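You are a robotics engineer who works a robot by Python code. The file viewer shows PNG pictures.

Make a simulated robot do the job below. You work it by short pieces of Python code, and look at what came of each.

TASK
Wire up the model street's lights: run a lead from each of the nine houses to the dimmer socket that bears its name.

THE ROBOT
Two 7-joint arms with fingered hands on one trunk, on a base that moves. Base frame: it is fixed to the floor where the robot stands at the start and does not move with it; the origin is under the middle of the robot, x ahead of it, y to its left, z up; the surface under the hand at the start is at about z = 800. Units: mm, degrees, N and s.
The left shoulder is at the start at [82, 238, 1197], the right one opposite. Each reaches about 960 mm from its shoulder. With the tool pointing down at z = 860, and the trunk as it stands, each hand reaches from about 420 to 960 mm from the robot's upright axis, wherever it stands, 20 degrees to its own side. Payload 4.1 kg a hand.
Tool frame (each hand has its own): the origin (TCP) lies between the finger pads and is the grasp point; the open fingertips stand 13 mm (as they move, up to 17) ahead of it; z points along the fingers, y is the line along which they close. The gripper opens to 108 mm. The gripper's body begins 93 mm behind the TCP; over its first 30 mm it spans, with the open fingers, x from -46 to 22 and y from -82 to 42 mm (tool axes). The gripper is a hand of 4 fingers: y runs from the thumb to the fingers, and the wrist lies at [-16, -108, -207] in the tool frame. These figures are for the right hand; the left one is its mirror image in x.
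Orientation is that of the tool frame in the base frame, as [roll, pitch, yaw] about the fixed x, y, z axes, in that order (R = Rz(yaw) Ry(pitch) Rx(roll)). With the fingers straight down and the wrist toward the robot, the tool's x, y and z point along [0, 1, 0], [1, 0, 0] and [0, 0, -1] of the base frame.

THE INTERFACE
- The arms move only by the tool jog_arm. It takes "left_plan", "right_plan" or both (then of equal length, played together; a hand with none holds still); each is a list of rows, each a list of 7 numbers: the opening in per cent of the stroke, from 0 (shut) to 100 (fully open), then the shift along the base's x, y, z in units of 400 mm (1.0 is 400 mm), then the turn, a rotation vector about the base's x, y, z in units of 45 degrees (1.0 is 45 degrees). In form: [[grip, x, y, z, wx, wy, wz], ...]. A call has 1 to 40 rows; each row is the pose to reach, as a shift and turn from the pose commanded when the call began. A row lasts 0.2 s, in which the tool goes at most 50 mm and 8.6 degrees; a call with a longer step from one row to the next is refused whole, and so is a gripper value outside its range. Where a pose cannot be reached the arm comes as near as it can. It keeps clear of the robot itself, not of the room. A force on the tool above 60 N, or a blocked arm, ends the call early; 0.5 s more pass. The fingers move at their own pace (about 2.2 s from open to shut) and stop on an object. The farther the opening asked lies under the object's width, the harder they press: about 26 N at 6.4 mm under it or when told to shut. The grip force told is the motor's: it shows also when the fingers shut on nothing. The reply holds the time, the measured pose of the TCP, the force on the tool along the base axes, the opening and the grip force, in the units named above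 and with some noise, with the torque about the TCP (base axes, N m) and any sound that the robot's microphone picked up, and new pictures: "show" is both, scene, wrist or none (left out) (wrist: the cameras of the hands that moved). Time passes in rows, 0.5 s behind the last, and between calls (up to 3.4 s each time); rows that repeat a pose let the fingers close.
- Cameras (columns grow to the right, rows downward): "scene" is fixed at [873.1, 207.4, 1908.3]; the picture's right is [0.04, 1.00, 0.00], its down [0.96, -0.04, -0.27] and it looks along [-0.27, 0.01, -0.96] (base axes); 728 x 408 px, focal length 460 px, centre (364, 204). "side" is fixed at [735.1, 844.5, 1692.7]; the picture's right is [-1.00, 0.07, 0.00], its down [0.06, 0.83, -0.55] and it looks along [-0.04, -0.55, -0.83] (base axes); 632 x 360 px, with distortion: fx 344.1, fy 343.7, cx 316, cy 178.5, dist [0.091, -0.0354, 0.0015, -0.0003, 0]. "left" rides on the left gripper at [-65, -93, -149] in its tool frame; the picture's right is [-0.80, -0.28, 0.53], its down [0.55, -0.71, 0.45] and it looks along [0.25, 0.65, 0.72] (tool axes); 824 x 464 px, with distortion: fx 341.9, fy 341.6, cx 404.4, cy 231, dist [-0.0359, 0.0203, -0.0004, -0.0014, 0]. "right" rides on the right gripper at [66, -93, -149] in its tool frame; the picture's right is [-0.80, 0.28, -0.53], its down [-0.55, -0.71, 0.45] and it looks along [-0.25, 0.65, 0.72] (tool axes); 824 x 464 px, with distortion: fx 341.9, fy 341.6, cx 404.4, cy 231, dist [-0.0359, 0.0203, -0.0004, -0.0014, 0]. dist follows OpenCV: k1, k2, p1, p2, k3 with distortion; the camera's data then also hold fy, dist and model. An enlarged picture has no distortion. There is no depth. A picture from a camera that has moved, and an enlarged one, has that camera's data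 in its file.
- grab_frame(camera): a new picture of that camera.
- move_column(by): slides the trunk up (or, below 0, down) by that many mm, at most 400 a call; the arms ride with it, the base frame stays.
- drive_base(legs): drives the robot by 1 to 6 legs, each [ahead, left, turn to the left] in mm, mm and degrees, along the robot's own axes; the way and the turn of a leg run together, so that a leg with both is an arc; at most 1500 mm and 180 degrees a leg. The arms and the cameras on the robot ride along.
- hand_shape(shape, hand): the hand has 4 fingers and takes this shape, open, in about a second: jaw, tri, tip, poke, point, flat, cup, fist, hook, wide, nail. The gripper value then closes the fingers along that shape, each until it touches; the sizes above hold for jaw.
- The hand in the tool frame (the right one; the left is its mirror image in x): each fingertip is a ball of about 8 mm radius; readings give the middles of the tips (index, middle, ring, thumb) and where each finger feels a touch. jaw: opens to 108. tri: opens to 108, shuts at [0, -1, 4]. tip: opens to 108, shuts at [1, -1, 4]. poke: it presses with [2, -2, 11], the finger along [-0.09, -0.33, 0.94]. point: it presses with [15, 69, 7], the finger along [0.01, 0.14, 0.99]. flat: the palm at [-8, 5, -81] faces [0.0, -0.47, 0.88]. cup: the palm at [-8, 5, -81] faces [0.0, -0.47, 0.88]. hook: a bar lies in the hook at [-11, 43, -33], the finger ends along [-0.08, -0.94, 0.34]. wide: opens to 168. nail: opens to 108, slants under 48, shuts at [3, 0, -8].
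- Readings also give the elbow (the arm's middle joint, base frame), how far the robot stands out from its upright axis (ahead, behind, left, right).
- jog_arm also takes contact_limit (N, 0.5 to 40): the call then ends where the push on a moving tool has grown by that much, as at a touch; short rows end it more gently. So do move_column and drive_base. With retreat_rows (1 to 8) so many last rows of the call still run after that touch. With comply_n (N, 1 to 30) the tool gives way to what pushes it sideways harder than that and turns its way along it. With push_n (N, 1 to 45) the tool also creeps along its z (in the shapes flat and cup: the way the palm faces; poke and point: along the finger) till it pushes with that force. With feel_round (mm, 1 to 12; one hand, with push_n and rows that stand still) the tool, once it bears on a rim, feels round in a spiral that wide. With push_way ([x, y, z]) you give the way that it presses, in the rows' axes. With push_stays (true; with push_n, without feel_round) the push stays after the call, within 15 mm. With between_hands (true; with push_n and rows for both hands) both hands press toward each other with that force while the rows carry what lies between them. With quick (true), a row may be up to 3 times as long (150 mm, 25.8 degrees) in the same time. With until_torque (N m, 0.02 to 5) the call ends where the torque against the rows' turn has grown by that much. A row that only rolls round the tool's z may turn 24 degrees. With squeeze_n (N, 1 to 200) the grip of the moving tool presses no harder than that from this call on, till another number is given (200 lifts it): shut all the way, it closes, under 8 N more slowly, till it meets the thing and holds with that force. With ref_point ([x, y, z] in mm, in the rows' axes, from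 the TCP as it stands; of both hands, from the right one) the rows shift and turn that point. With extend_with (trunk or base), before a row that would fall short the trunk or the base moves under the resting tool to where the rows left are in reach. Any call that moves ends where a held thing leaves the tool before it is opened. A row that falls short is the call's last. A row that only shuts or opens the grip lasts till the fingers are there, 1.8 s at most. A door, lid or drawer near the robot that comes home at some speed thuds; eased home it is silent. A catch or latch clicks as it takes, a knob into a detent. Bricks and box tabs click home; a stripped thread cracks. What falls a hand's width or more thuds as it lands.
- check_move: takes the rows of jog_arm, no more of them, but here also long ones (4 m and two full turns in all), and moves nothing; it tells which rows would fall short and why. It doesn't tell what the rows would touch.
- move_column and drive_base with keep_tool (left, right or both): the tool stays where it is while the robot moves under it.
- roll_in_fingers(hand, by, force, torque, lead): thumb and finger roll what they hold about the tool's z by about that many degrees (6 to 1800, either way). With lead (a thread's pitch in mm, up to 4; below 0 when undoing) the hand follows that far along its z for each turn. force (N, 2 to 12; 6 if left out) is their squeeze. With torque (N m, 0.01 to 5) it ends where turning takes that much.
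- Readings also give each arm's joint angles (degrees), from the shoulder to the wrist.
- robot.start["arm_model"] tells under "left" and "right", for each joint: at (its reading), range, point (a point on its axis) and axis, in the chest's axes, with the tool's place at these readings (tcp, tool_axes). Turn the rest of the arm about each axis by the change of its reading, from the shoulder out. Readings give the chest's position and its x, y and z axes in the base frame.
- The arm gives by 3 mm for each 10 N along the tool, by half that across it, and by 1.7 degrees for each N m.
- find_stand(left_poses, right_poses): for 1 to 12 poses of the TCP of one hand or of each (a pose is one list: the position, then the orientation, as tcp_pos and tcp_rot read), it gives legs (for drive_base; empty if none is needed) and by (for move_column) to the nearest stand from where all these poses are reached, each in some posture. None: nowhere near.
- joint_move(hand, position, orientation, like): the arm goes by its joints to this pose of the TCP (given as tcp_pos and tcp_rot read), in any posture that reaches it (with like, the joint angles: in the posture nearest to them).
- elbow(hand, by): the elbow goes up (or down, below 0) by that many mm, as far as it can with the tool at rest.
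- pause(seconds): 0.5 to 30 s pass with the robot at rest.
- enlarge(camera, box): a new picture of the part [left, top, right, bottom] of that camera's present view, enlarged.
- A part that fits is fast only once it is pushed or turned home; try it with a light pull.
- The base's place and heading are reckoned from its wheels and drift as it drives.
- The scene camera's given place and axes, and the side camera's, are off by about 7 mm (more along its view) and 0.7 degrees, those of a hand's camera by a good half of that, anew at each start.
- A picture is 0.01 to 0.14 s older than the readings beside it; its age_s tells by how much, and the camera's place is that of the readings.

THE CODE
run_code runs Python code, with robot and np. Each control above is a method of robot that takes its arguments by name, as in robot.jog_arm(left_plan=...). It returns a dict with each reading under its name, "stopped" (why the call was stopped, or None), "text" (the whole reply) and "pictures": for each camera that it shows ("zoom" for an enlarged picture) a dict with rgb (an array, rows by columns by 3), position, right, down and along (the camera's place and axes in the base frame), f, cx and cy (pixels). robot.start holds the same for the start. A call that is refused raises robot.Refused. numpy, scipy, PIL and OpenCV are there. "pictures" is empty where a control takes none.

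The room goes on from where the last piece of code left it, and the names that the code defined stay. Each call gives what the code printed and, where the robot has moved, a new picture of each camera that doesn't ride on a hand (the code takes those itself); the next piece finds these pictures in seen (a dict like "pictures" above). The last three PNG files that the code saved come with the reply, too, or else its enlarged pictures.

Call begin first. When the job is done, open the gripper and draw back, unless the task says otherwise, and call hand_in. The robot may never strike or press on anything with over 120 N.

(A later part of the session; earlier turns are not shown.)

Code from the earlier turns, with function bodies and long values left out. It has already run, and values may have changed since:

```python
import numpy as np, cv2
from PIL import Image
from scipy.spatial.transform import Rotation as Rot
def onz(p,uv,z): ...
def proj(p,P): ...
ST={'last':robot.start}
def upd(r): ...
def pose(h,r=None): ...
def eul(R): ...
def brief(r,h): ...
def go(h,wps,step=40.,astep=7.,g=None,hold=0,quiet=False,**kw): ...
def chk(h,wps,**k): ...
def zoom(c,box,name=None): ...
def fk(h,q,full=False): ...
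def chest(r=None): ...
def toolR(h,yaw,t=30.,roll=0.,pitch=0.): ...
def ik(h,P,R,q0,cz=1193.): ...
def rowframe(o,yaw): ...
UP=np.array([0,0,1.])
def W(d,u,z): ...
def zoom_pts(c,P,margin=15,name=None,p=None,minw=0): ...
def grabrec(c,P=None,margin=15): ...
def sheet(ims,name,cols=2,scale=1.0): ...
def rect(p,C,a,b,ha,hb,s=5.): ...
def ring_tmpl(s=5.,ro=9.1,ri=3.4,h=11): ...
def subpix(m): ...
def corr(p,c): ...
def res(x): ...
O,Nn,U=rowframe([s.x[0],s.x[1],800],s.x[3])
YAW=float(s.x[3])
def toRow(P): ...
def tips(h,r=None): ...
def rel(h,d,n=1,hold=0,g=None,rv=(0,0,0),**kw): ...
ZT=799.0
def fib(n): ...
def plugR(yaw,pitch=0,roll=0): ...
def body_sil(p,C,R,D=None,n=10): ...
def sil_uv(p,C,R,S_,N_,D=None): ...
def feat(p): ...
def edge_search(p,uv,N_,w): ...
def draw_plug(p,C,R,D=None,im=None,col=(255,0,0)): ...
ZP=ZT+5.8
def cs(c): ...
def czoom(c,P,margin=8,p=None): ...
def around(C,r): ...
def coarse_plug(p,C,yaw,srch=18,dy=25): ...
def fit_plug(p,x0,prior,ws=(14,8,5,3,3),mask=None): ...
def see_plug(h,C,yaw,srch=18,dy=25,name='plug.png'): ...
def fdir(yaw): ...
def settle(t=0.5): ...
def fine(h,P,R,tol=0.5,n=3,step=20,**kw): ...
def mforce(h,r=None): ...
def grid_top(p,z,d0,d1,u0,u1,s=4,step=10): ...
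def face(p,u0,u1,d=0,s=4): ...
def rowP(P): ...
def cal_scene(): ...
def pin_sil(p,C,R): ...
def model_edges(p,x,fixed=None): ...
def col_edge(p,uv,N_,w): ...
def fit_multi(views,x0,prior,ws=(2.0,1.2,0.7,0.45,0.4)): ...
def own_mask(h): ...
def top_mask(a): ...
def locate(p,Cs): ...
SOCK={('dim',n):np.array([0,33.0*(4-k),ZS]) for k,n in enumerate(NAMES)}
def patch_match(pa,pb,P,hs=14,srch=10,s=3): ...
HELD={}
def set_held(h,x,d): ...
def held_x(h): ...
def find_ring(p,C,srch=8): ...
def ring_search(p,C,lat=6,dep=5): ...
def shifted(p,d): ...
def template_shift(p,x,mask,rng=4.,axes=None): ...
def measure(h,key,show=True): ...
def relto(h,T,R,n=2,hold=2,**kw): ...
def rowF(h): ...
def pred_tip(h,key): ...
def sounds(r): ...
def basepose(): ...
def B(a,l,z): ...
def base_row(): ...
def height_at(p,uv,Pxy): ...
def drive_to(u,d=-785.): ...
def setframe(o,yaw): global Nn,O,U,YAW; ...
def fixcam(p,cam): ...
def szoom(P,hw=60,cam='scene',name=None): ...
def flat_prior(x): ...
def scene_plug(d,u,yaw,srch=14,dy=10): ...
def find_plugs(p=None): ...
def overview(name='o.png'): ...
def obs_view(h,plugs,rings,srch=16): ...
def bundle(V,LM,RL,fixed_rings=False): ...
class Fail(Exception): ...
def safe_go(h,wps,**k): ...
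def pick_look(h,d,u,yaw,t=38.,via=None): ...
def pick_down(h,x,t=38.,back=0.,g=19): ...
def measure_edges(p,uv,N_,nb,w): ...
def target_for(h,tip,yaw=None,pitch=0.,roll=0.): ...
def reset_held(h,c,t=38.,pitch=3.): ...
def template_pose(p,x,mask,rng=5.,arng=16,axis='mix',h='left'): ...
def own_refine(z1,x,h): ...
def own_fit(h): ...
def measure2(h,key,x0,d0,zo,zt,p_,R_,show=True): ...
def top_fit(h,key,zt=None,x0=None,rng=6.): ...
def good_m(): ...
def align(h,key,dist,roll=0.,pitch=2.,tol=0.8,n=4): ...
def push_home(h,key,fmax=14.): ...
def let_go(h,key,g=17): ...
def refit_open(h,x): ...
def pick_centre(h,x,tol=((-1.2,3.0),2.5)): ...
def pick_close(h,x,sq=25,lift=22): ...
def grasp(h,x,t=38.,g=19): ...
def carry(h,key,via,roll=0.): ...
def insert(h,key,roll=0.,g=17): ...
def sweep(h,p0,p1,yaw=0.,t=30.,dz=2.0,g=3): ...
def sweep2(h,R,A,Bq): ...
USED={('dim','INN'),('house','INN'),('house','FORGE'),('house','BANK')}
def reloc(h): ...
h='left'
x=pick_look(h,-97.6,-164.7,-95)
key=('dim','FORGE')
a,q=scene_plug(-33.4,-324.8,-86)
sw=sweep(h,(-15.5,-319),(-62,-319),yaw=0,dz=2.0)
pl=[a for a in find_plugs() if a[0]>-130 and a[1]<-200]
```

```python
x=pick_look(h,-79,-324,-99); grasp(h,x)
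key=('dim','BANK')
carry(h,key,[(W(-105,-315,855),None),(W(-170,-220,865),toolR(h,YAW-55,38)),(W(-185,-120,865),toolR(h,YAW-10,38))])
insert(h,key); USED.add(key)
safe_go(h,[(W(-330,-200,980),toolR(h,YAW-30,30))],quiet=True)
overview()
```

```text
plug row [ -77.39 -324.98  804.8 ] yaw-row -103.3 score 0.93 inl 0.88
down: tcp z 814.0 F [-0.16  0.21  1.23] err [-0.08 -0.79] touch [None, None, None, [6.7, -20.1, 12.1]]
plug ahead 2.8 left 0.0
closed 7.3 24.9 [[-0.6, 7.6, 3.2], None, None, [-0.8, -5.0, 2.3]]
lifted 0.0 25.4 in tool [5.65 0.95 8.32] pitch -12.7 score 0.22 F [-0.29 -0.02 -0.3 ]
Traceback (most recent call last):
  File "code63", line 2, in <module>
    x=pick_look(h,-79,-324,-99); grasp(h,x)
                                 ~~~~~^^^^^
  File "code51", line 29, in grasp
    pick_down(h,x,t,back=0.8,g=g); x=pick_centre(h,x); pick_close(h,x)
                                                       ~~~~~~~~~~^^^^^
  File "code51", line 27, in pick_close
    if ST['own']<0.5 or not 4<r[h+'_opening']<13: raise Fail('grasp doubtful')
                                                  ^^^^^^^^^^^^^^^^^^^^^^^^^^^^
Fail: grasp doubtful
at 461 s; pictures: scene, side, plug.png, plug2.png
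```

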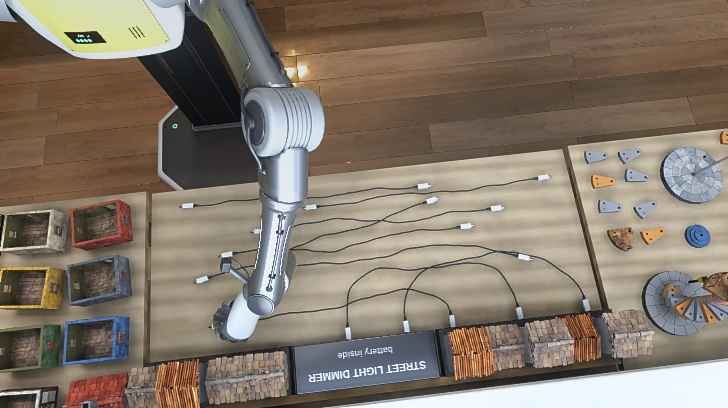

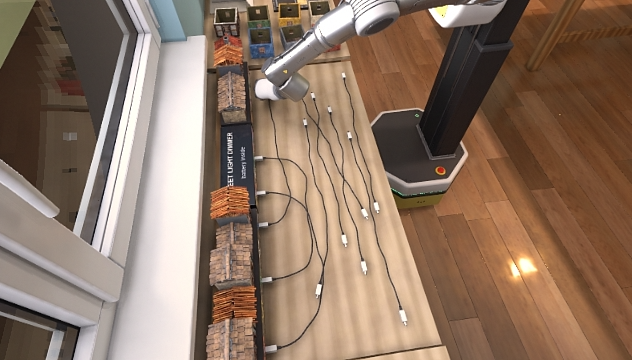

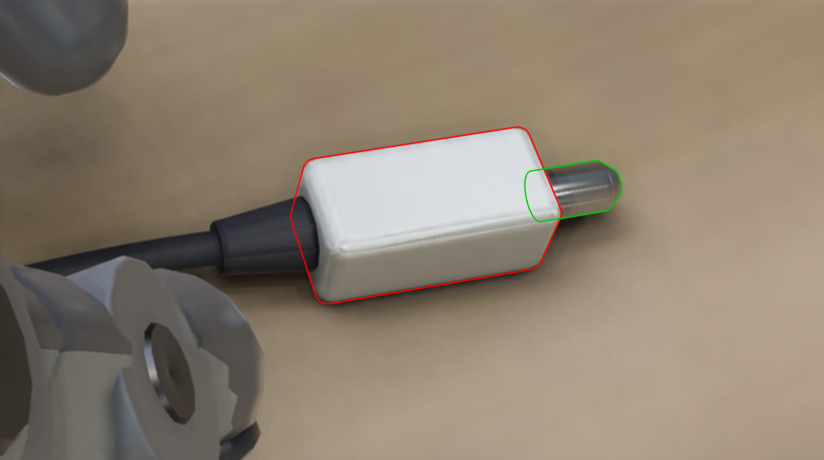

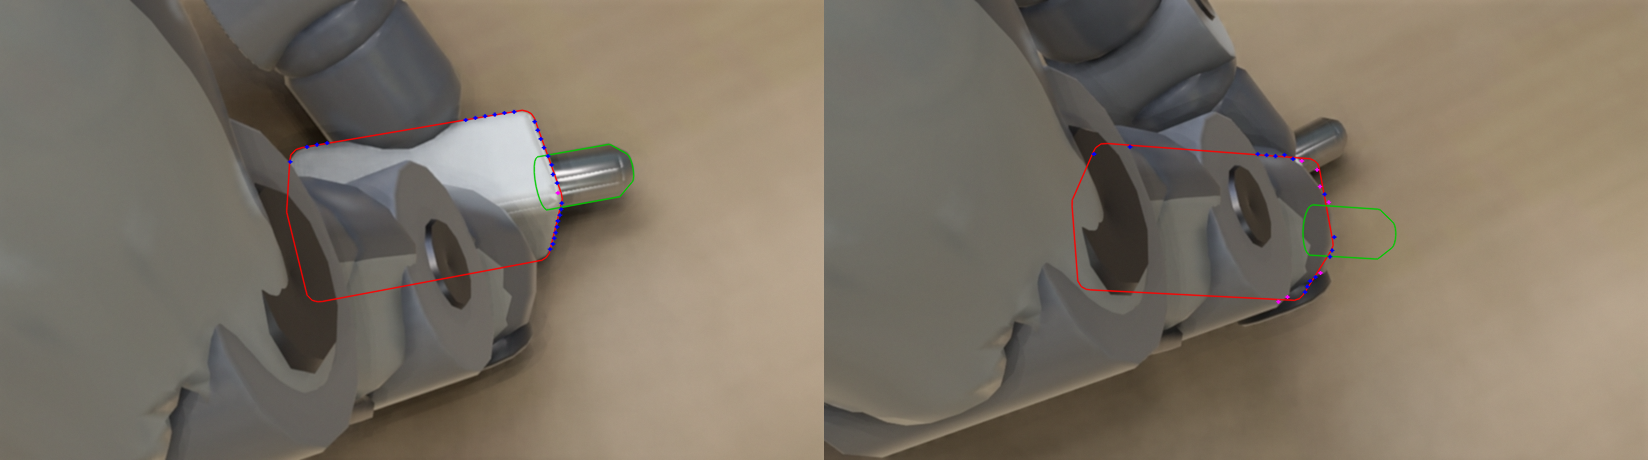

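```python
rel(h,[0,0,15],n=2,g=21,hold=2)
safe_go(h,[(W(-130,-270,880),None),(W(-190,-220,910),toolR(h,YAW-40,35))],quiet=True,g=21)
pl=[a for a in find_plugs() if a[0]>-130 and a[1]<-200]; print(pl)
overview()
```

```text
[array([ -64.15, -328.91,  -88.69])]
at 466 s; pictures: scene, side, o.png
```

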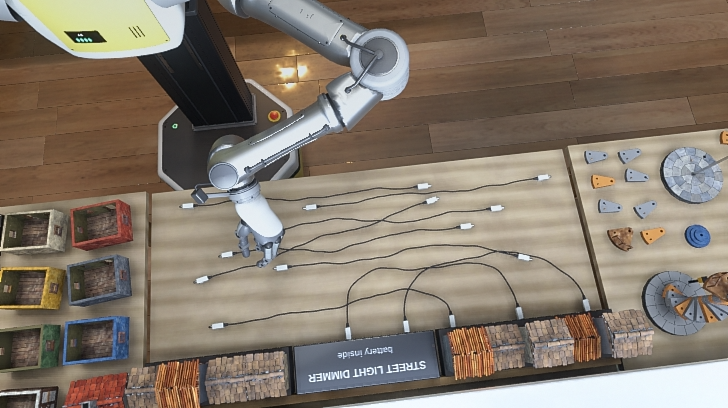

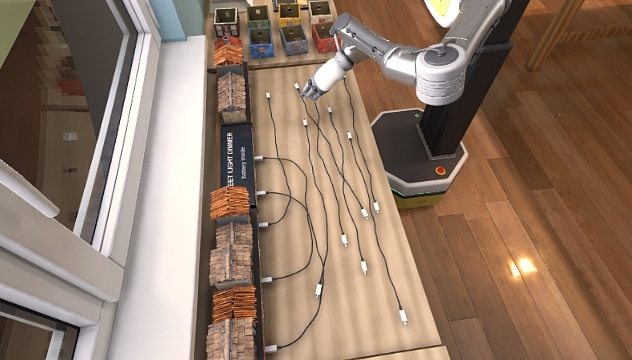

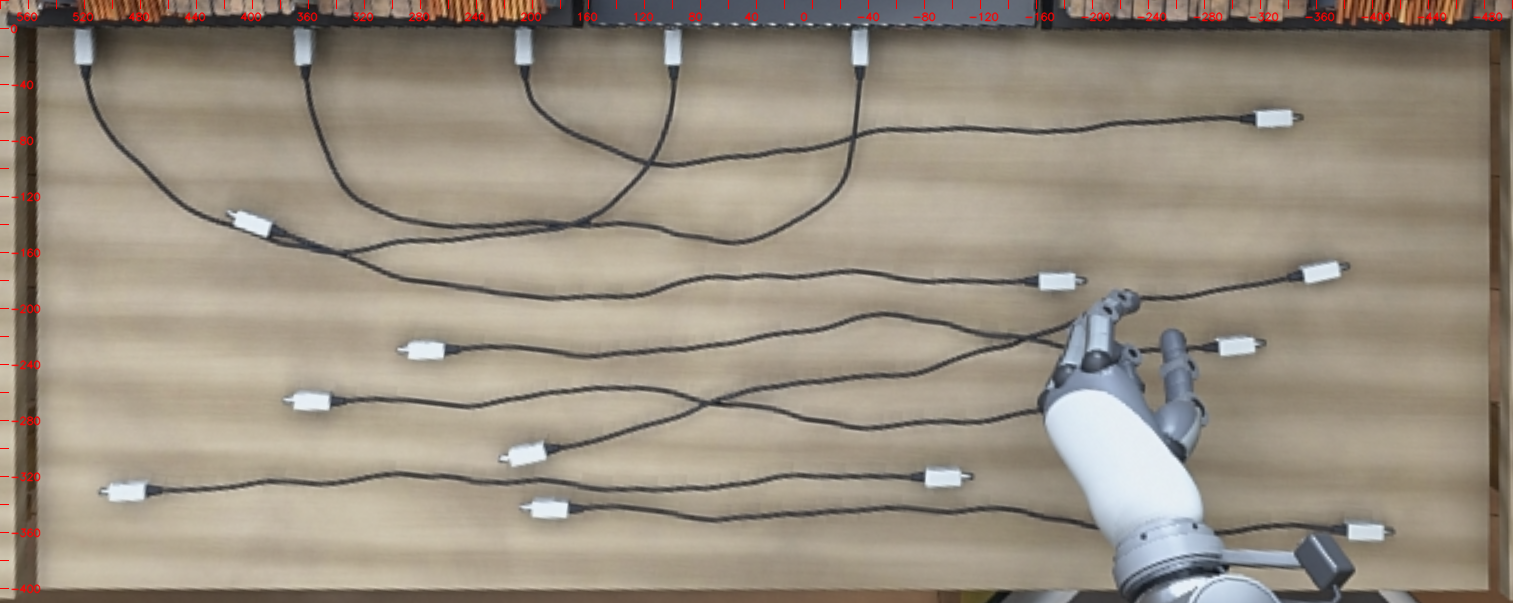

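```python
def contact_heights(h,zt):
    r=ST['last']; p,R=pose(h); t=r.get(h+'_touch') or []
    return [None if a is None else round(float((p+R.apply(a))[2]-zt),1) for a in (t[0],t[3])] if t else None
def press(h,fz,n=8):
    for i in range(n):
        if mforce(h)[2]>fz: break
        rel(h,[0,0,-0.7],hold=3)
def pick_close(h,x,lift=22):
    r=rel(h,[0,0,0],g=13,hold=3,squeeze_n=12); z0=pose(h)[0][2]; press(h,3.0)
    r=ST['last']; print('pre-closed',r[h+'_opening'],'z',z0,'->',pose(h)[0][2],rowF(h),r.get(h+'_touch'))
    p,R=pose(h); tt=[a for a in (r.get(h+'_touch') or []) if a is not None]; zt=min([(p+R.apply(a))[2] for a in tt]) if tt else p[2]-13.7
    r=rel(h,[0,0,0],g=0,hold=4,squeeze_n=12); z0=pose(h)[0][2]; press(h,2.0,3); r=ST['last']
    print('closed',r[h+'_opening'],r[h+'_finger_force'],'z',z0,'->',pose(h)[0][2],'F',rowF(h),'contact heights',contact_heights(h,zt))
    xg=x.copy(); zo=czoom(h,around(xg[:3],26),4); xg,s1=template_pose(zo,xg,own_mask(h),5.,10,'yaw',h); xg[:3]=onz(zo,proj(zo,xg[:3])[0],ZP)[0]
    xg,im0=fit_multi([(zo,own_mask(h),1)],xg,lambda y:np.r_[(y[2]-ZP)/.2,y[4]/.5,y[5]/2],ws=(1.,.6,.4)); set_held(h,xg,np.zeros(3))
    r=rel(h,[0,0,8],n=3,hold=1); r=rel(h,[0,0,0],hold=2,squeeze_n=19); r=rel(h,[0,0,lift-8],n=3,hold=2)
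    xh,im1=own_fit(h); r=ST['last']; print('lifted',r[h+'_opening'],r[h+'_finger_force'],'in tool',HELD[h][0],'pitch %.1f'%xh[4],'score %.2f'%ST['own'],'F',rowF(h))
    sheet([im0[0],im1],'plug2.png')
    if ST['own']<0.42 or not 4<r[h+'_opening']<13: raise Fail('grasp doubtful')
x=pick_look(h,-64,-329,-89); grasp(h,x)
```

```text
plug row [ -61.74 -330.46  804.8 ] yaw-row -87.9 score 0.92 inl 0.86
down: tcp z 813.8 F [0.35 0.06 1.24] err [0.84 0.08] touch [None, None, None, [6.8, -20.9, 14.1]]
plug ahead 2.0 left 0.9
pre-closed 14.1 z 813.5 -> 814.1 [0.25 0.3  4.63] [None, None, None, [6.6, -17.1, 11.7]]
closed 7.9 11.7 z 812.8 -> 812.8 F [-1.51  0.32  4.39] contact heights [9.8, 6.9]
lifted 6.6 8.8 in tool [ 2.8  -1.12  8.78] pitch 0.8 score 0.71 F [-0.16  0.03 -0.05]
at 485 s; pictures: scene, side, plug.png, plug2.png
```

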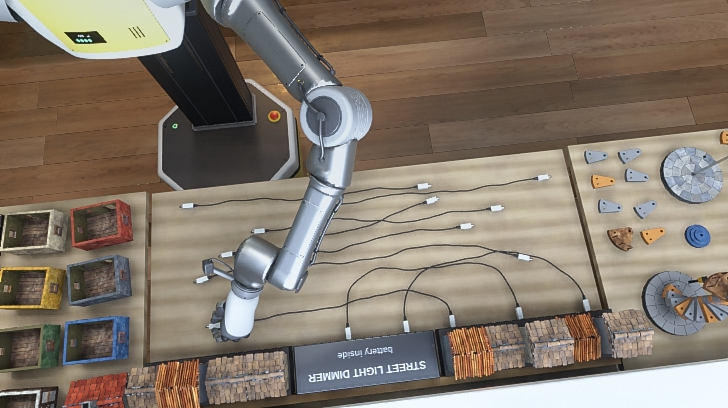

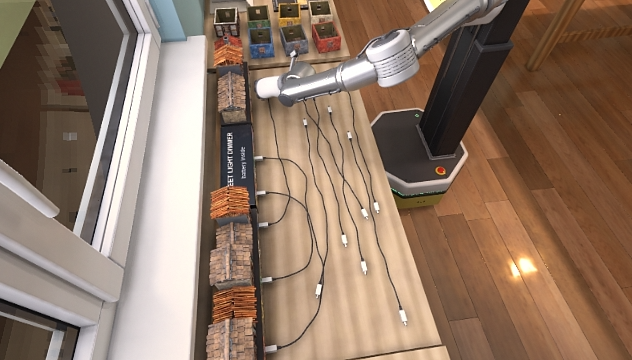

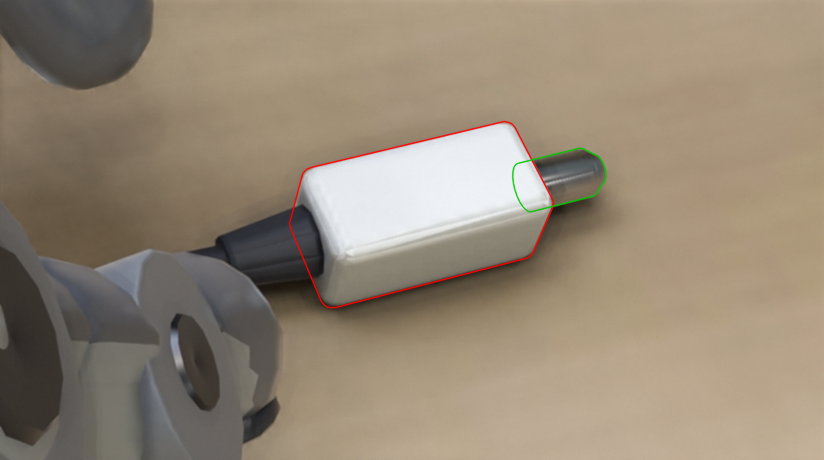

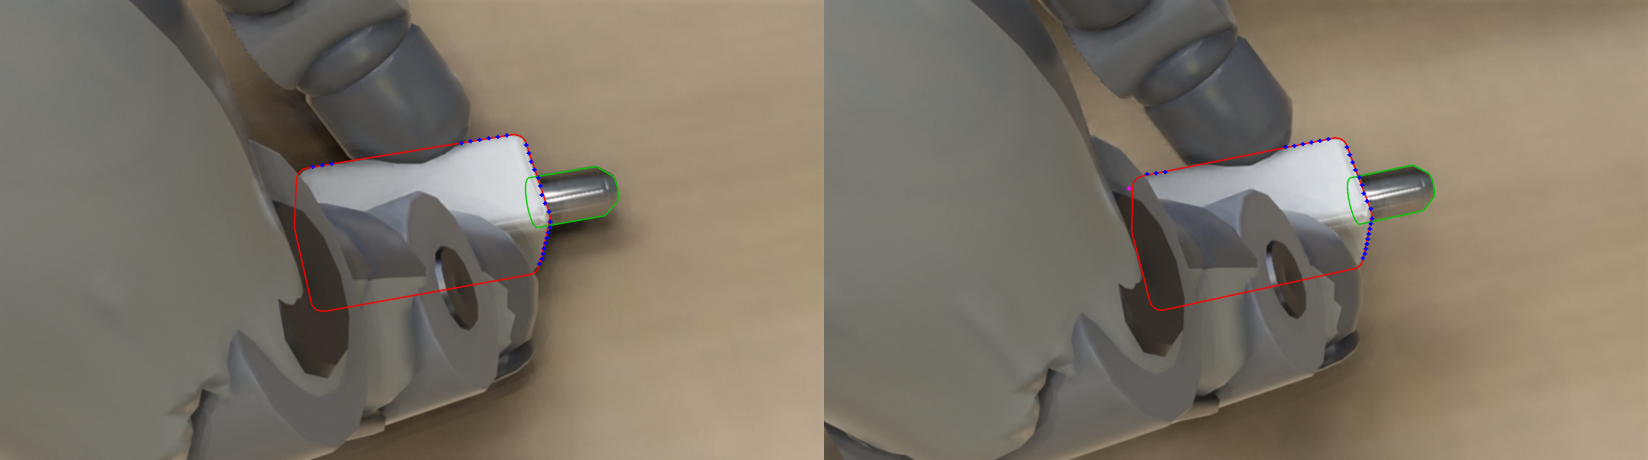

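```python
def good_m(): 
    x,z2,zt,sr,s1,s2,rs=ST['m']; return sr>0.75 and s1>0.42 and s2>0.35 and rs<1.5
def push_home(h,key,fmax=14.):
    snapd=False; F=np.zeros(3); depth=None; touched=False; stall=0; kw={}; log=[]
    def out(v):
        print('\n'.join(log[-9:] if v else log)); return v
    for i in range(30):
        pt=pred_tip(h,key)
        if not touched and pt[0]<2.5:
            step=Nn*min(4.,max(1.5,-pt[0]-1))-U*np.clip(pt[1]*.45,-1,1)-UP*np.clip(pt[2]*.45,-1,1)
        else:
            fwd=1.6 if -F[0]<fmax-4 else (0.7 if -F[0]<fmax else 0)
            dz=np.clip(-(0.3*(-F[0]+1.5)-F[2])*0.5,-1.0,0.6); du=np.clip(F[1]*0.35,-.7,.7)
            step=Nn*fwd+UP*dz+U*du
        r=rel(h,step,n=1,hold=3,**kw); kw={}; F=rowF(h); snd=sounds(r); snapd|=any('snap' in s_ or 'click' in s_ for s_ in snd)
        if -F[0]>1.0: touched=True
        depth=None
        if -F[0]>3.5: tf=top_fit(h,key); depth=tf[0][0]
        if depth is not None and depth>3.2 and -F[0]>6: kw={'squeeze_n':25}
        log.append(' '.join(map(str,(i,pred_tip(h,key),'F',F,'' if depth is None else 'depth %.1f u %.1f yaw %.1f'%(depth,tf[0][1],tf[1]),r[h+'_opening'],r[h+'_finger_force'],snd,r['stopped'] or ''))))
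        if r[h+'_opening']<2.5: log.append('plug left the fingers'); return out(None)
        if depth is not None and depth<2.2 and -F[0]>6.5:
            rel(h,-Nn*14,n=4,hold=2); log.append('missed the hole'); return out(False)
        if snapd and -F[0]>9: return out(True)
        if -F[0]>fmax-1:
            stall+=1
            if stall>5: return out(None)
        if pred_tip(h,key)[0]>17: return out(None)
    return out(None)
key=('dim','BANK')
carry(h,key,[(W(-100,-320,850),None),(W(-170,-220,860),toolR(h,YAW-55,38)),(W(-185,-120,860),toolR(h,YAW-10,38))])
insert(h,key); USED.add(key)
safe_go(h,[(W(-330,-200,980),toolR(h,YAW-30,30))],quiet=True)
overview()
```

```text
carried; in tool [1.96 0.07 8.42] yaw -0.1 pitch 3.3 score 0.49 5.5 [86.6, 53.7, -127.3, 107.4, 37.8, -77.0, -157.2]
Traceback (most recent call last):
  File "code66", line 32, in <module>
    carry(h,key,[(W(-100,-320,850),None),(W(-170,-220,860),toolR(h,YAW-55,38)),(W(-185,-120,860),toolR(h,YAW-10,38))])
    ~~~~~^^^^^^^^^^^^^^^^^^^^^^^^^^^^^^^^^^^^^^^^^^^^^^^^^^^^^^^^^^^^^^^^^^^^^^^^^^^^^^^^^^^^^^^^^^^^^^^^^^^^^^^^^^^^^
  File "code52", line 9, in carry
    if ST['own']<0.5: Image.fromarray(im).save('m.png'); raise Fail('lost sight of the plug')
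                                                         ^^^^^^^^^^^^^^^^^^^^^^^^^^^^^^^^^^^^
Fail: lost sight of the plug
at 491 s; pictures: scene, side, m.png
```

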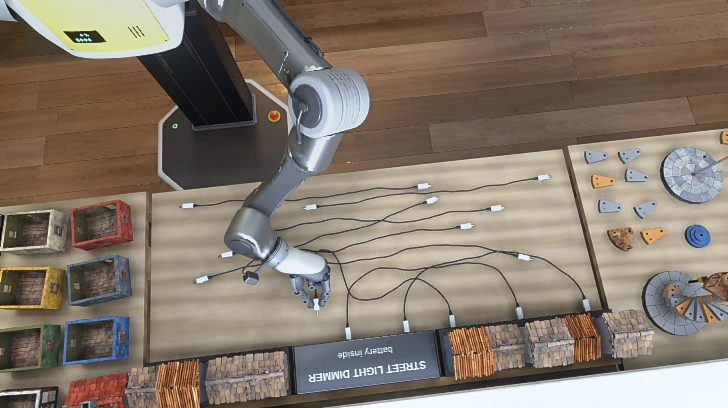

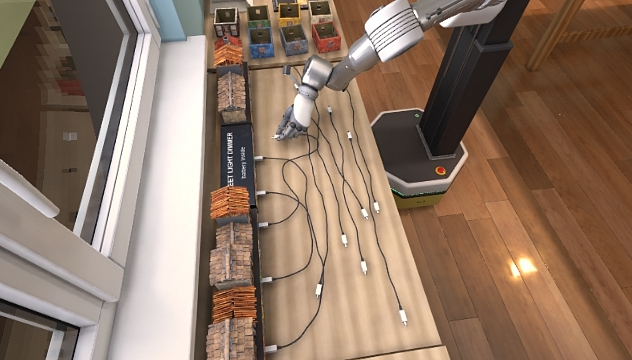

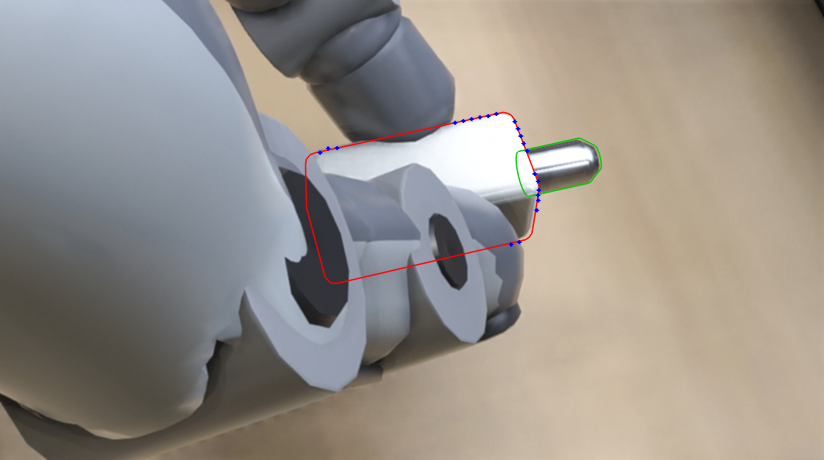

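```python
def approach(h,key,roll=0.):
    C=rowP(SOCK[key]); T,R=target_for(h,C-Nn*25+UP*3,pitch=2,roll=roll)
    r=go(h,[(T,R)],step=8,astep=3,hold=2,contact_limit=4,quiet=True)
    if r['stopped']: raise Fail(r['stopped'])
    settle(); measure(h,key)
    if not good_m(): raise Fail('doubtful measurement')
def carry(h,key,via,roll=0.):
    C=rowP(SOCK[key]); T,R=target_for(h,C-Nn*25+UP*3,pitch=2,roll=roll)
    wp=list(via)+[(T-Nn*35+UP*18,R)]
    t=chk(h,wp+[(T+Nn*40,R)],step=25,astep=6)
    if not t.startswith('every'): raise Fail(t)
    safe_go(h,wp,step=25,astep=6,hold=1,quiet=True)
    xh,im=own_fit(h); print('carried; in tool',HELD[h][0],'yaw %.1f pitch %.1f'%(xh[3]-YAW,xh[4]),'score %.2f'%ST['own'],ST['last'][h+'_opening'],ST['last'][h+'_joint angles'])
    if ST['own']<0.4 or ST['last'][h+'_opening']<3: Image.fromarray(im).save('m.png'); raise Fail('lost sight of the plug')
    approach(h,key,roll)
def good_m(): 
    x,z2,zt,sr,s1,s2,rs=ST['m']; return sr>0.75 and s1>0.4 and s2>0.35 and rs<1.5
approach(h,key)
insert(h,key); USED.add(key)
safe_go(h,[(W(-330,-200,980),toolR(h,YAW-30,30))],quiet=True)
overview()
```

```text
tip-socket (d,u,z) [-25.22   0.81   0.26] yaw 1.6 pitch -0.7 roll -4.4 | ring 0.97 own 0.47 top 0.80 res 0.4 shift [-0.85  1.73 -2.25] in tool [ 0.98 -1.85  8.97]
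tip-socket (d,u,z) [-11.15  -0.84   0.27] yaw -1.4 pitch 3.3 roll -5.8 | ring 0.93 own 0.49 top 0.83 res 0.6 shift [ 0.6   0.93 -2.63] in tool [ 2.76 -0.54  7.73]
tip-socket (d,u,z) [-10.97   0.78  -0.79] yaw -0.2 pitch 2.4 roll -6.4 | ring 0.93 own 0.54 top 0.82 res 0.6 shift [ 0.09  2.19 -1.12] in tool [ 4.17 -2.37  8.27]
tip-socket (d,u,z) [-11.11  -0.52   0.86] yaw -1.1 pitch 3.1 roll -6.3 | ring 0.93 own 0.53 top 0.86 res 0.7 shift [-0.05  1.18 -1.26] in tool [ 3.8  -1.41  7.89]
tip-socket (d,u,z) [-11.01  -0.21   0.1 ] yaw -1.0 pitch 3.4 roll -4.5 | ring 0.93 own 0.55 top 0.82 res 0.6 shift [-0.23  1.25 -1.89] in tool [ 2.52 -2.23  8.91]
4 [ 1.43  0.16 -0.7 ] F [-0.88  0.12 -0.14]  6.1 8.5 [] 
5 [ 3.   -0.43 -0.9 ] F [-2.04 -0.06  0.24]  6.6 8.4 [] 
6 [4.58 0.88 0.3 ] F [-2.97 -0.25  0.3 ]  6.6 19.7 [] 
7 [ 4.51 -0.42  0.5 ] F [-4.22  0.27  0.74] depth 3.4 u 0.5 yaw -1.4 6.5 19.1 [] 
8 [ 6.48 -0.64 -0.55] F [-6.48 -0.14  1.23] depth 4.3 u 0.4 yaw -2.2 6.5 19.3 [] 
9 [ 7.03  0.22 -0.15] F [-8.56  0.52  1.56] depth 5.2 u 0.3 yaw -2.2 5.6 24.6 [] 
10 [ 9.33 -0.21 -1.5 ] F [-9.3   0.06  2.42] depth 7.1 u -0.6 yaw -5.9 5.6 25.0 [] 
11 [11.16  0.28 -1.7 ] F [-8.4  -1.01  2.22] depth 8.7 u 0.9 yaw -2.7 5.6 25.2 ['heard: snap'] 
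12 [11.61 -0.6  -0.  ] F [-10.47  -0.45   4.21] depth 9.1 u 0.8 yaw -2.2 6.1 24.8 [] 
pull [1.8  0.37 1.82] depth 8.9 []
open 20.7 [ 0.06 -0.1   0.72] None
seated depth 8.8 u 1.8 yaw 1.4
Traceback (most recent call last):
  File "code67", line 21, in <module>
    safe_go(h,[(W(-330,-200,980),toolR(h,YAW-30,30))],quiet=True)
    ~~~~~~~^^^^^^^^^^^^^^^^^^^^^^^^^^^^^^^^^^^^^^^^^^^^^^^^^^^^^^
  File "code42", line 9, in safe_go
    if not t.startswith('every'): raise Fail(t)
                                  ^^^^^^^^^^^^^
Fail: left hand would fall short: row 6, 7, 8 (row 6: joint 3, 4 at its end (1 is at the shoulder); short by 30.0 mm and 3.0 degrees; the last pose is in reach with the trunk moved by -50.0 mm; with extend_with the robot looks for a place from which the rows are in reach)
left fingertips at the last pose, as now bent (base frame): [[569.0, -14.0, 977.0], [526.0, -16.0, 1019.0], [507.0, -11.0, 1018.0], [552.0, -44.0, 977.0]]
at 530 s; pictures: scene, side, pre.png, m.png
```

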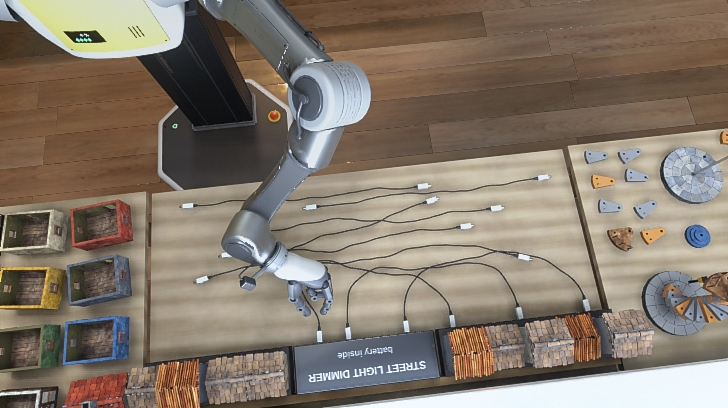

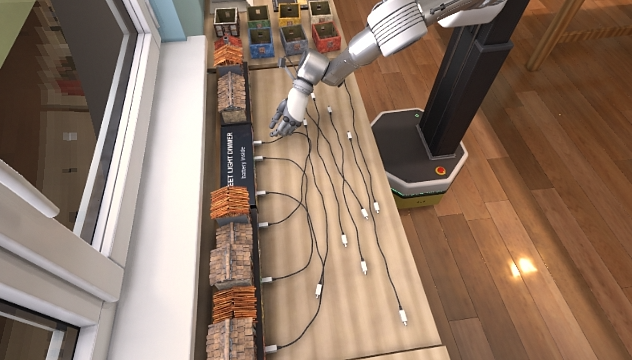

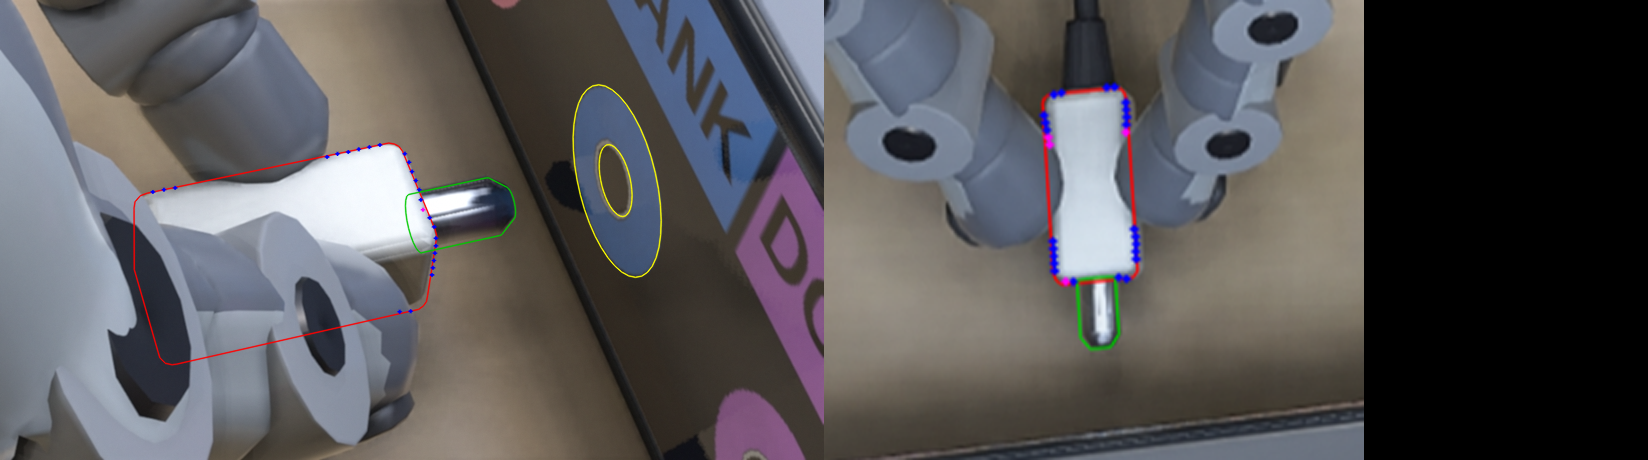

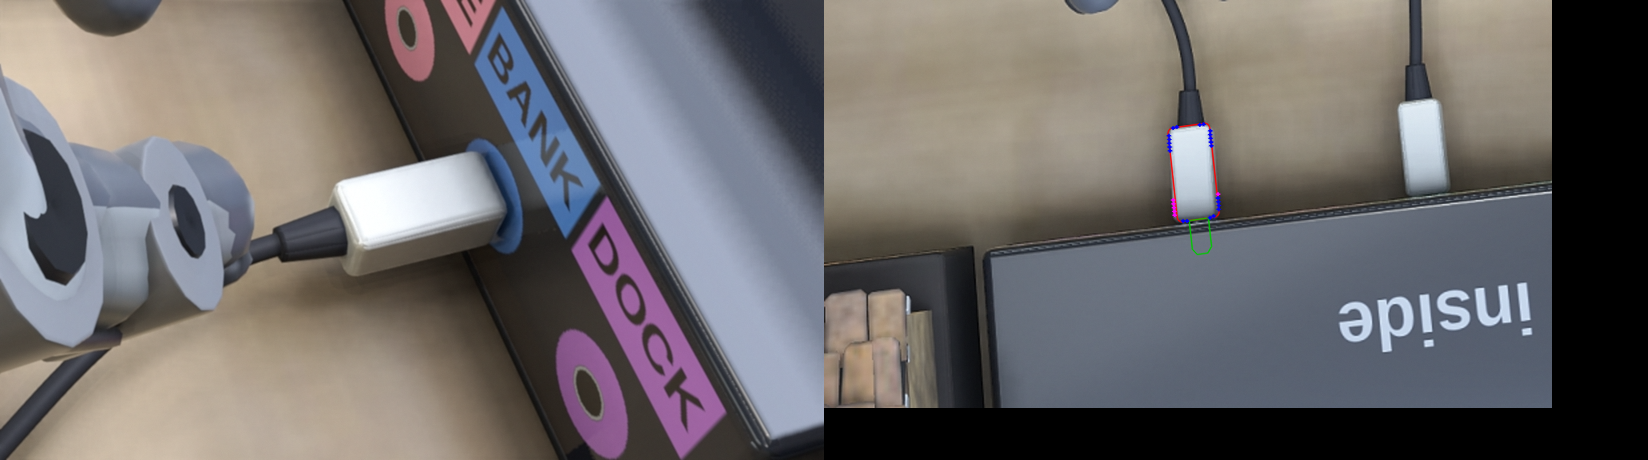

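```python
def qs(h): return np.array(ST['last'][h+'_joint angles'])
def unflip(h):
    sg=1 if h=='left' else -1
    P=B(520,sg*380,1120); R=toolR(h,YAW-sg*30,20)
    p,Rc=pose(h); safe_go(h,[(np.r_[p[:2]-Nn[:2]*60,960],None),(P,R)],quiet=True,g=21); print(qs(h))
    if qs(h)[4]>0:
        r=upd(robot.joint_move(hand=h,position=[float(a) for a in P],orientation=eul(R),like=[95,80,-80,120,-115,90,-55])); brief(r,h); print(qs(h))
unflip('left')
for a in find_plugs(): print(a)
overview()
```

```text
Traceback (most recent call last):
  File "code68", line 9, in <module>
    unflip('left')
    ~~~~~~^^^^^^^^
  File "code68", line 6, in unflip
    p,Rc=pose(h); safe_go(h,[(np.r_[p[:2]-Nn[:2]*60,960],None),(P,R)],quiet=True,g=21); print(qs(h))
                  ~~~~~~~^^^^^^^^^^^^^^^^^^^^^^^^^^^^^^^^^^^^^^^^^^^^^^^^^^^^^^^^^^^^^
  File "code42", line 9, in safe_go
    if not t.startswith('every'): raise Fail(t)
                                  ^^^^^^^^^^^^^
Fail: left hand would fall short: row 6, 7, 8, 9 (row 6: joint 3, 7 at its end (1 is at the shoulder); short by 22.0 mm and 4.0 degrees; another posture of the arm reaches the last pose; with extend_with the robot looks for a place from which the rows are in reach)
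left fingertips at the last pose, as now bent (base frame): [[630.0, 115.0, 1116.0], [594.0, 109.0, 1164.0], [575.0, 114.0, 1167.0], [613.0, 84.0, 1117.0]]
at 530 s; pictures: scene, side
```

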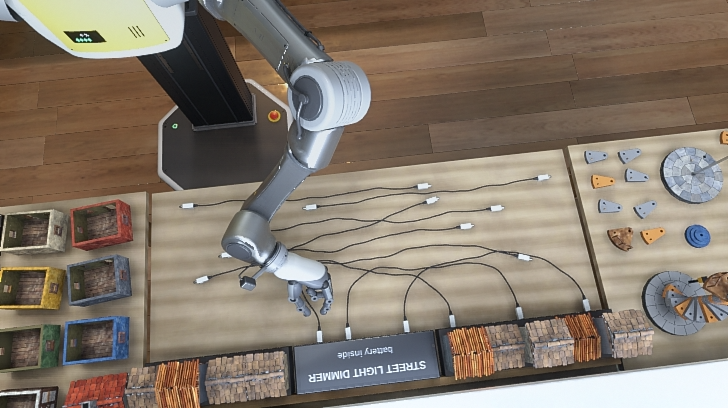

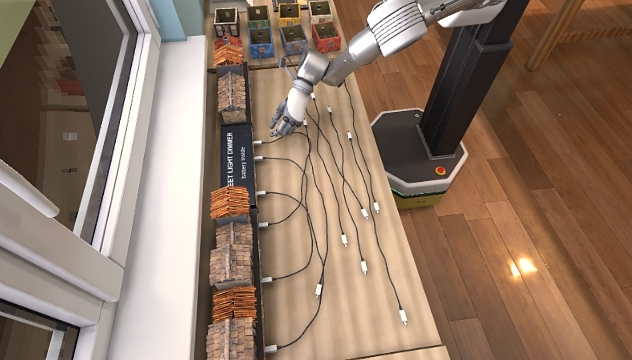

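```python
p,Rc=pose(h)
for P,R in [(W(-240,-100,1080),toolR(h,YAW-60,20)),(W(-200,-100,1080),toolR(h,YAW-45,20)),(W(-240,-150,1060),toolR(h,YAW-80,20)),(W(-260,-50,1080),toolR(h,YAW-70,30))]:
    t=chk(h,[(p+UP*40-Nn*20,None),(P,R)]); print(t.split('\n')[0][:150])
    if t.startswith('every'): break
if t.startswith('every'):
    safe_go(h,[(p+UP*40-Nn*20,None),(P,R)],g=21); print(qs(h),ST['last']['left_elbow'])
    for like in ([100,60,-110,110,-130,45,-40],):
        c,CA=chest(); q,e=ik(h,CA.T@(P-c)+np.array([8,0,1193]),Rot.from_matrix(CA.T)*R,np.array(like,float)); print(q,e)
        q0=qs(h)
        for s_ in np.linspace(0,1,11):
            pp,rr=fk(h,q0+(q-q0)*s_); print(toRow(CA@pp+c))
```

```text
left hand would fall short: row 6, 7, 8, 9, 10, 11 (row 6: joint 3, 7 at its end (1 is at the shoulder); short by 18.0 mm and 5.0 degrees; another pos
left hand would fall short: row 6, 7, 8, 9, 10 (row 6: joint 3, 7 at its end (1 is at the shoulder); short by 18.0 mm and 5.0 degrees; another posture
left hand would fall short: row 7, 8, 9, 10, 11, 12, 13, 14 (row 7: joint 3, 7 at its end (1 is at the shoulder); short by 17.0 mm and 7.0 degrees; an
left hand would fall short: row 6, 7, 8, 9, 10, 11, 12, 13 (row 6: joint 3, 7 at its end (1 is at the shoulder); short by 4.0 mm and 1.0 degrees; anot
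at 530 s; pictures: scene, side
```

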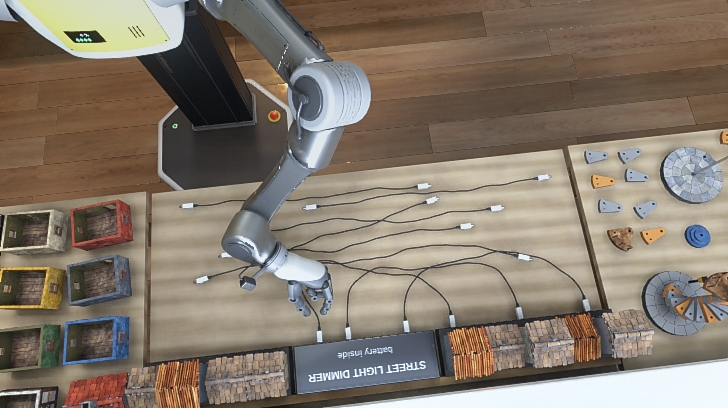

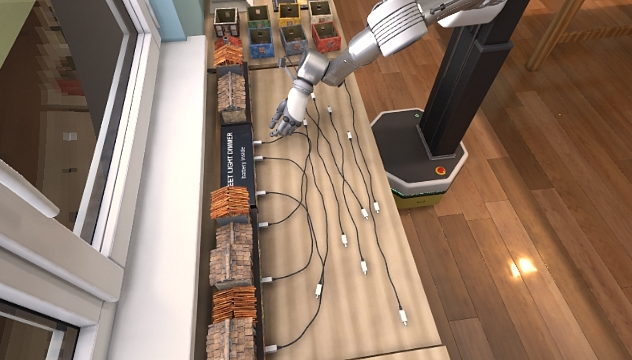

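```python
p,Rc=pose(h)
safe_go(h,[(W(-200,-110,905),toolR(h,YAW-40,38))],g=21); print(qs(h))
r=upd(robot.move_column(by=200)); brief(r,h)
P,R=pose(h); P=P+UP*30
c,CA=chest(); q,e=ik(h,CA.T@(P-c)+np.array([8,0,1193]),Rot.from_matrix(CA.T)*R,np.array([85,55,-90,115,-140,70,-10.])); print(qs(h),q,e)
q0=qs(h)
for s_ in np.linspace(0,1,11):
    pp,rr=fk(h,q0+(q-q0)*s_); print(toRow(CA@pp+c))
```

```text
[531s] left pos [682.3  70.  904. ] rot [179.7  37.9 143.7] F [0.8 0.5 0.1] open 23.3 gf 0.1 stopped: None
[  92.8   80.5 -141.7  128.4   -7.3  -56.  -172.8]
[534s] left pos [ 683.2   71.  1105.9] rot [179.8  38.1 143.6] F [-0.2  0.1  0.8] open 23.3 gf 0.1 stopped: None
[  93.6   80.5 -142.5  128.5   -7.3  -55.7 -172.4] [  83.07   86.75 -100.79  125.94 -151.8    55.36  -29.12] 0.0013313897292298296
[-204.36 -109.29 1106.87]
[-207.53 -190.28 1140.99]
[-234.98 -255.1  1168.24]
[-276.24 -298.67 1181.31]
[-319.04 -319.16 1177.32]
[-351.64 -317.39 1158.19]
[-364.74 -296.05 1130.26]
[-353.17 -259.22 1103.26]
[-317.02 -211.88 1088.62]
[-262.27 -159.6  1097.08]
[-200.3  -108.01 1135.88]
at 534 s; pictures: scene, side
```

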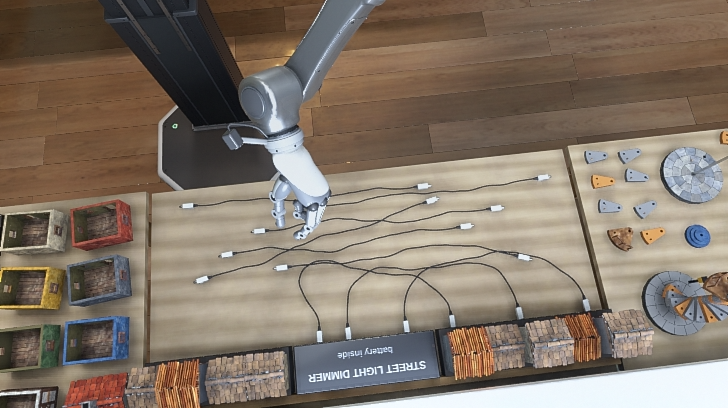

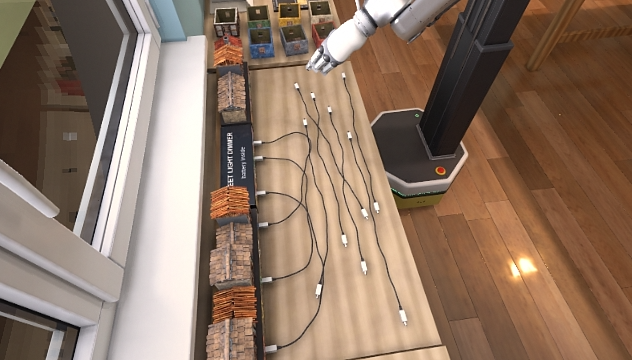

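```python
r=upd(robot.joint_move(hand=h,position=[float(a) for a in P],orientation=eul(R),like=[float(a) for a in q])); brief(r,h); print(qs(h))
r=upd(robot.move_column(by=-200)); brief(r,h); print(r['chest position'])
safe_go(h,[(W(-330,-60,1020),toolR(h,YAW-30,25))]); print(qs(h))
for a in find_plugs(): print(a)
overview()
```

```text
[538s] left pos [ 683.   72. 1136.] rot [180.   37.8 143.5] F [-0.7 -1.1 -0.5] open 23.3 gf 0.1 stopped: None
[  79.3   87.7  -95.9  126.4 -150.7   56.   -31.7]
[541s] left pos [682.8  71.4 936.4] rot [179.7  38.2 143.3] F [-0.5  0.3  0.4] open 23.3 gf 0.0 stopped: None
[121.2, -308.3, 1195.1]
[542s] left pos [ 551.9  110.6 1019.9] rot [-180.    24.8  153.6] F [ 0.5  0.1 -0.6] open 23.3 gf 0.1 stopped: None
[  89.8  106.6  -92.4  141.7 -126.7   73.5  -47.4]
[-14.15  98.99   0.68]
[-14.71 -34.04   1.38]
[-14.82 -99.63  -1.86]
[-138.49  398.34   69.6 ]
[-173.7  -362.23  -78.83]
[-180.26 -175.1   -90.01]
[-226.71 -302.09  -86.55]
[-229.24  275.28   89.66]
[-265.09  357.04   89.84]
[-275.17 -222.54  -91.88]
[-303.46  203.2   101.72]
[-320.16  -94.34  -86.67]
[-330.03  487.36   93.22]
[-341.75  187.97   90.37]
[-358.56 -393.28  -92.58]
[-392.02  -43.92  117.62]
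at 542 s; pictures: scene, side, o.png
```

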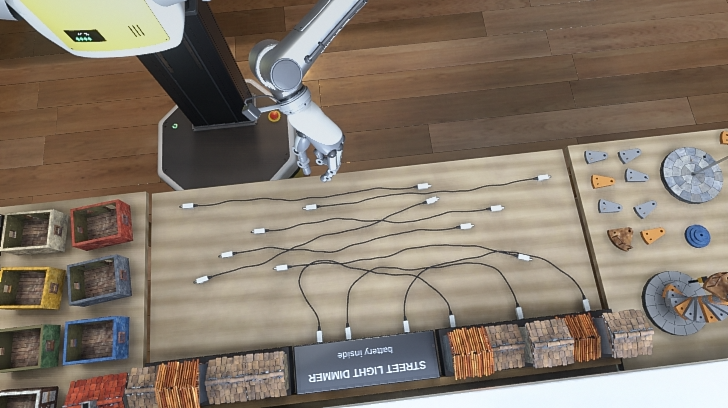

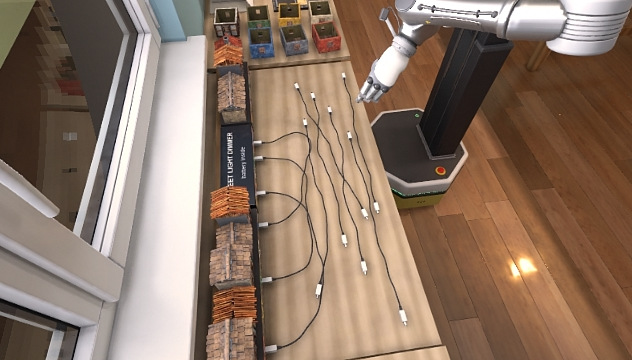

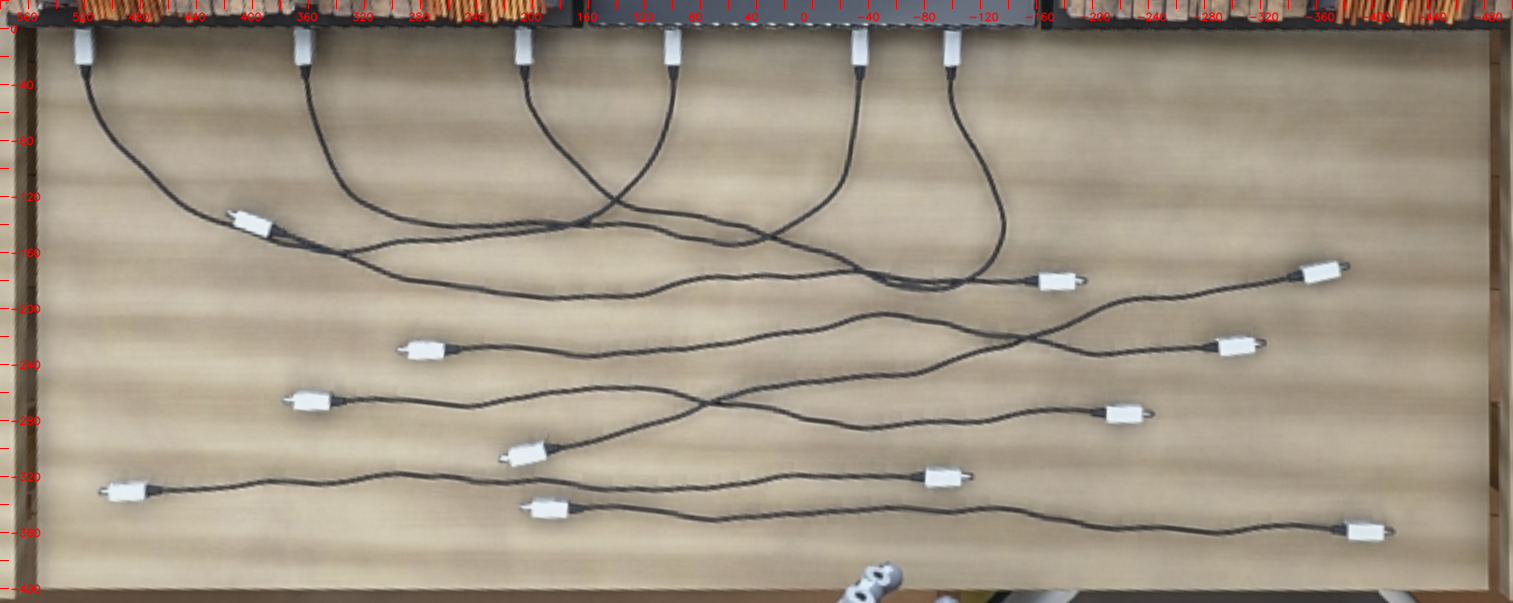

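```python
ims=[szoom(W(d_,u_,ZT+3),38) for d_,u_ in [(-222,-150),(-266,70),(-180,-75),(-155,360)]]
sheet(ims,'sheet.png')
print(ST['last']['left_elbow'])
```

```text
[208.9, 293.8, 1327.9]
at 542 s; pictures: sheet.png
```

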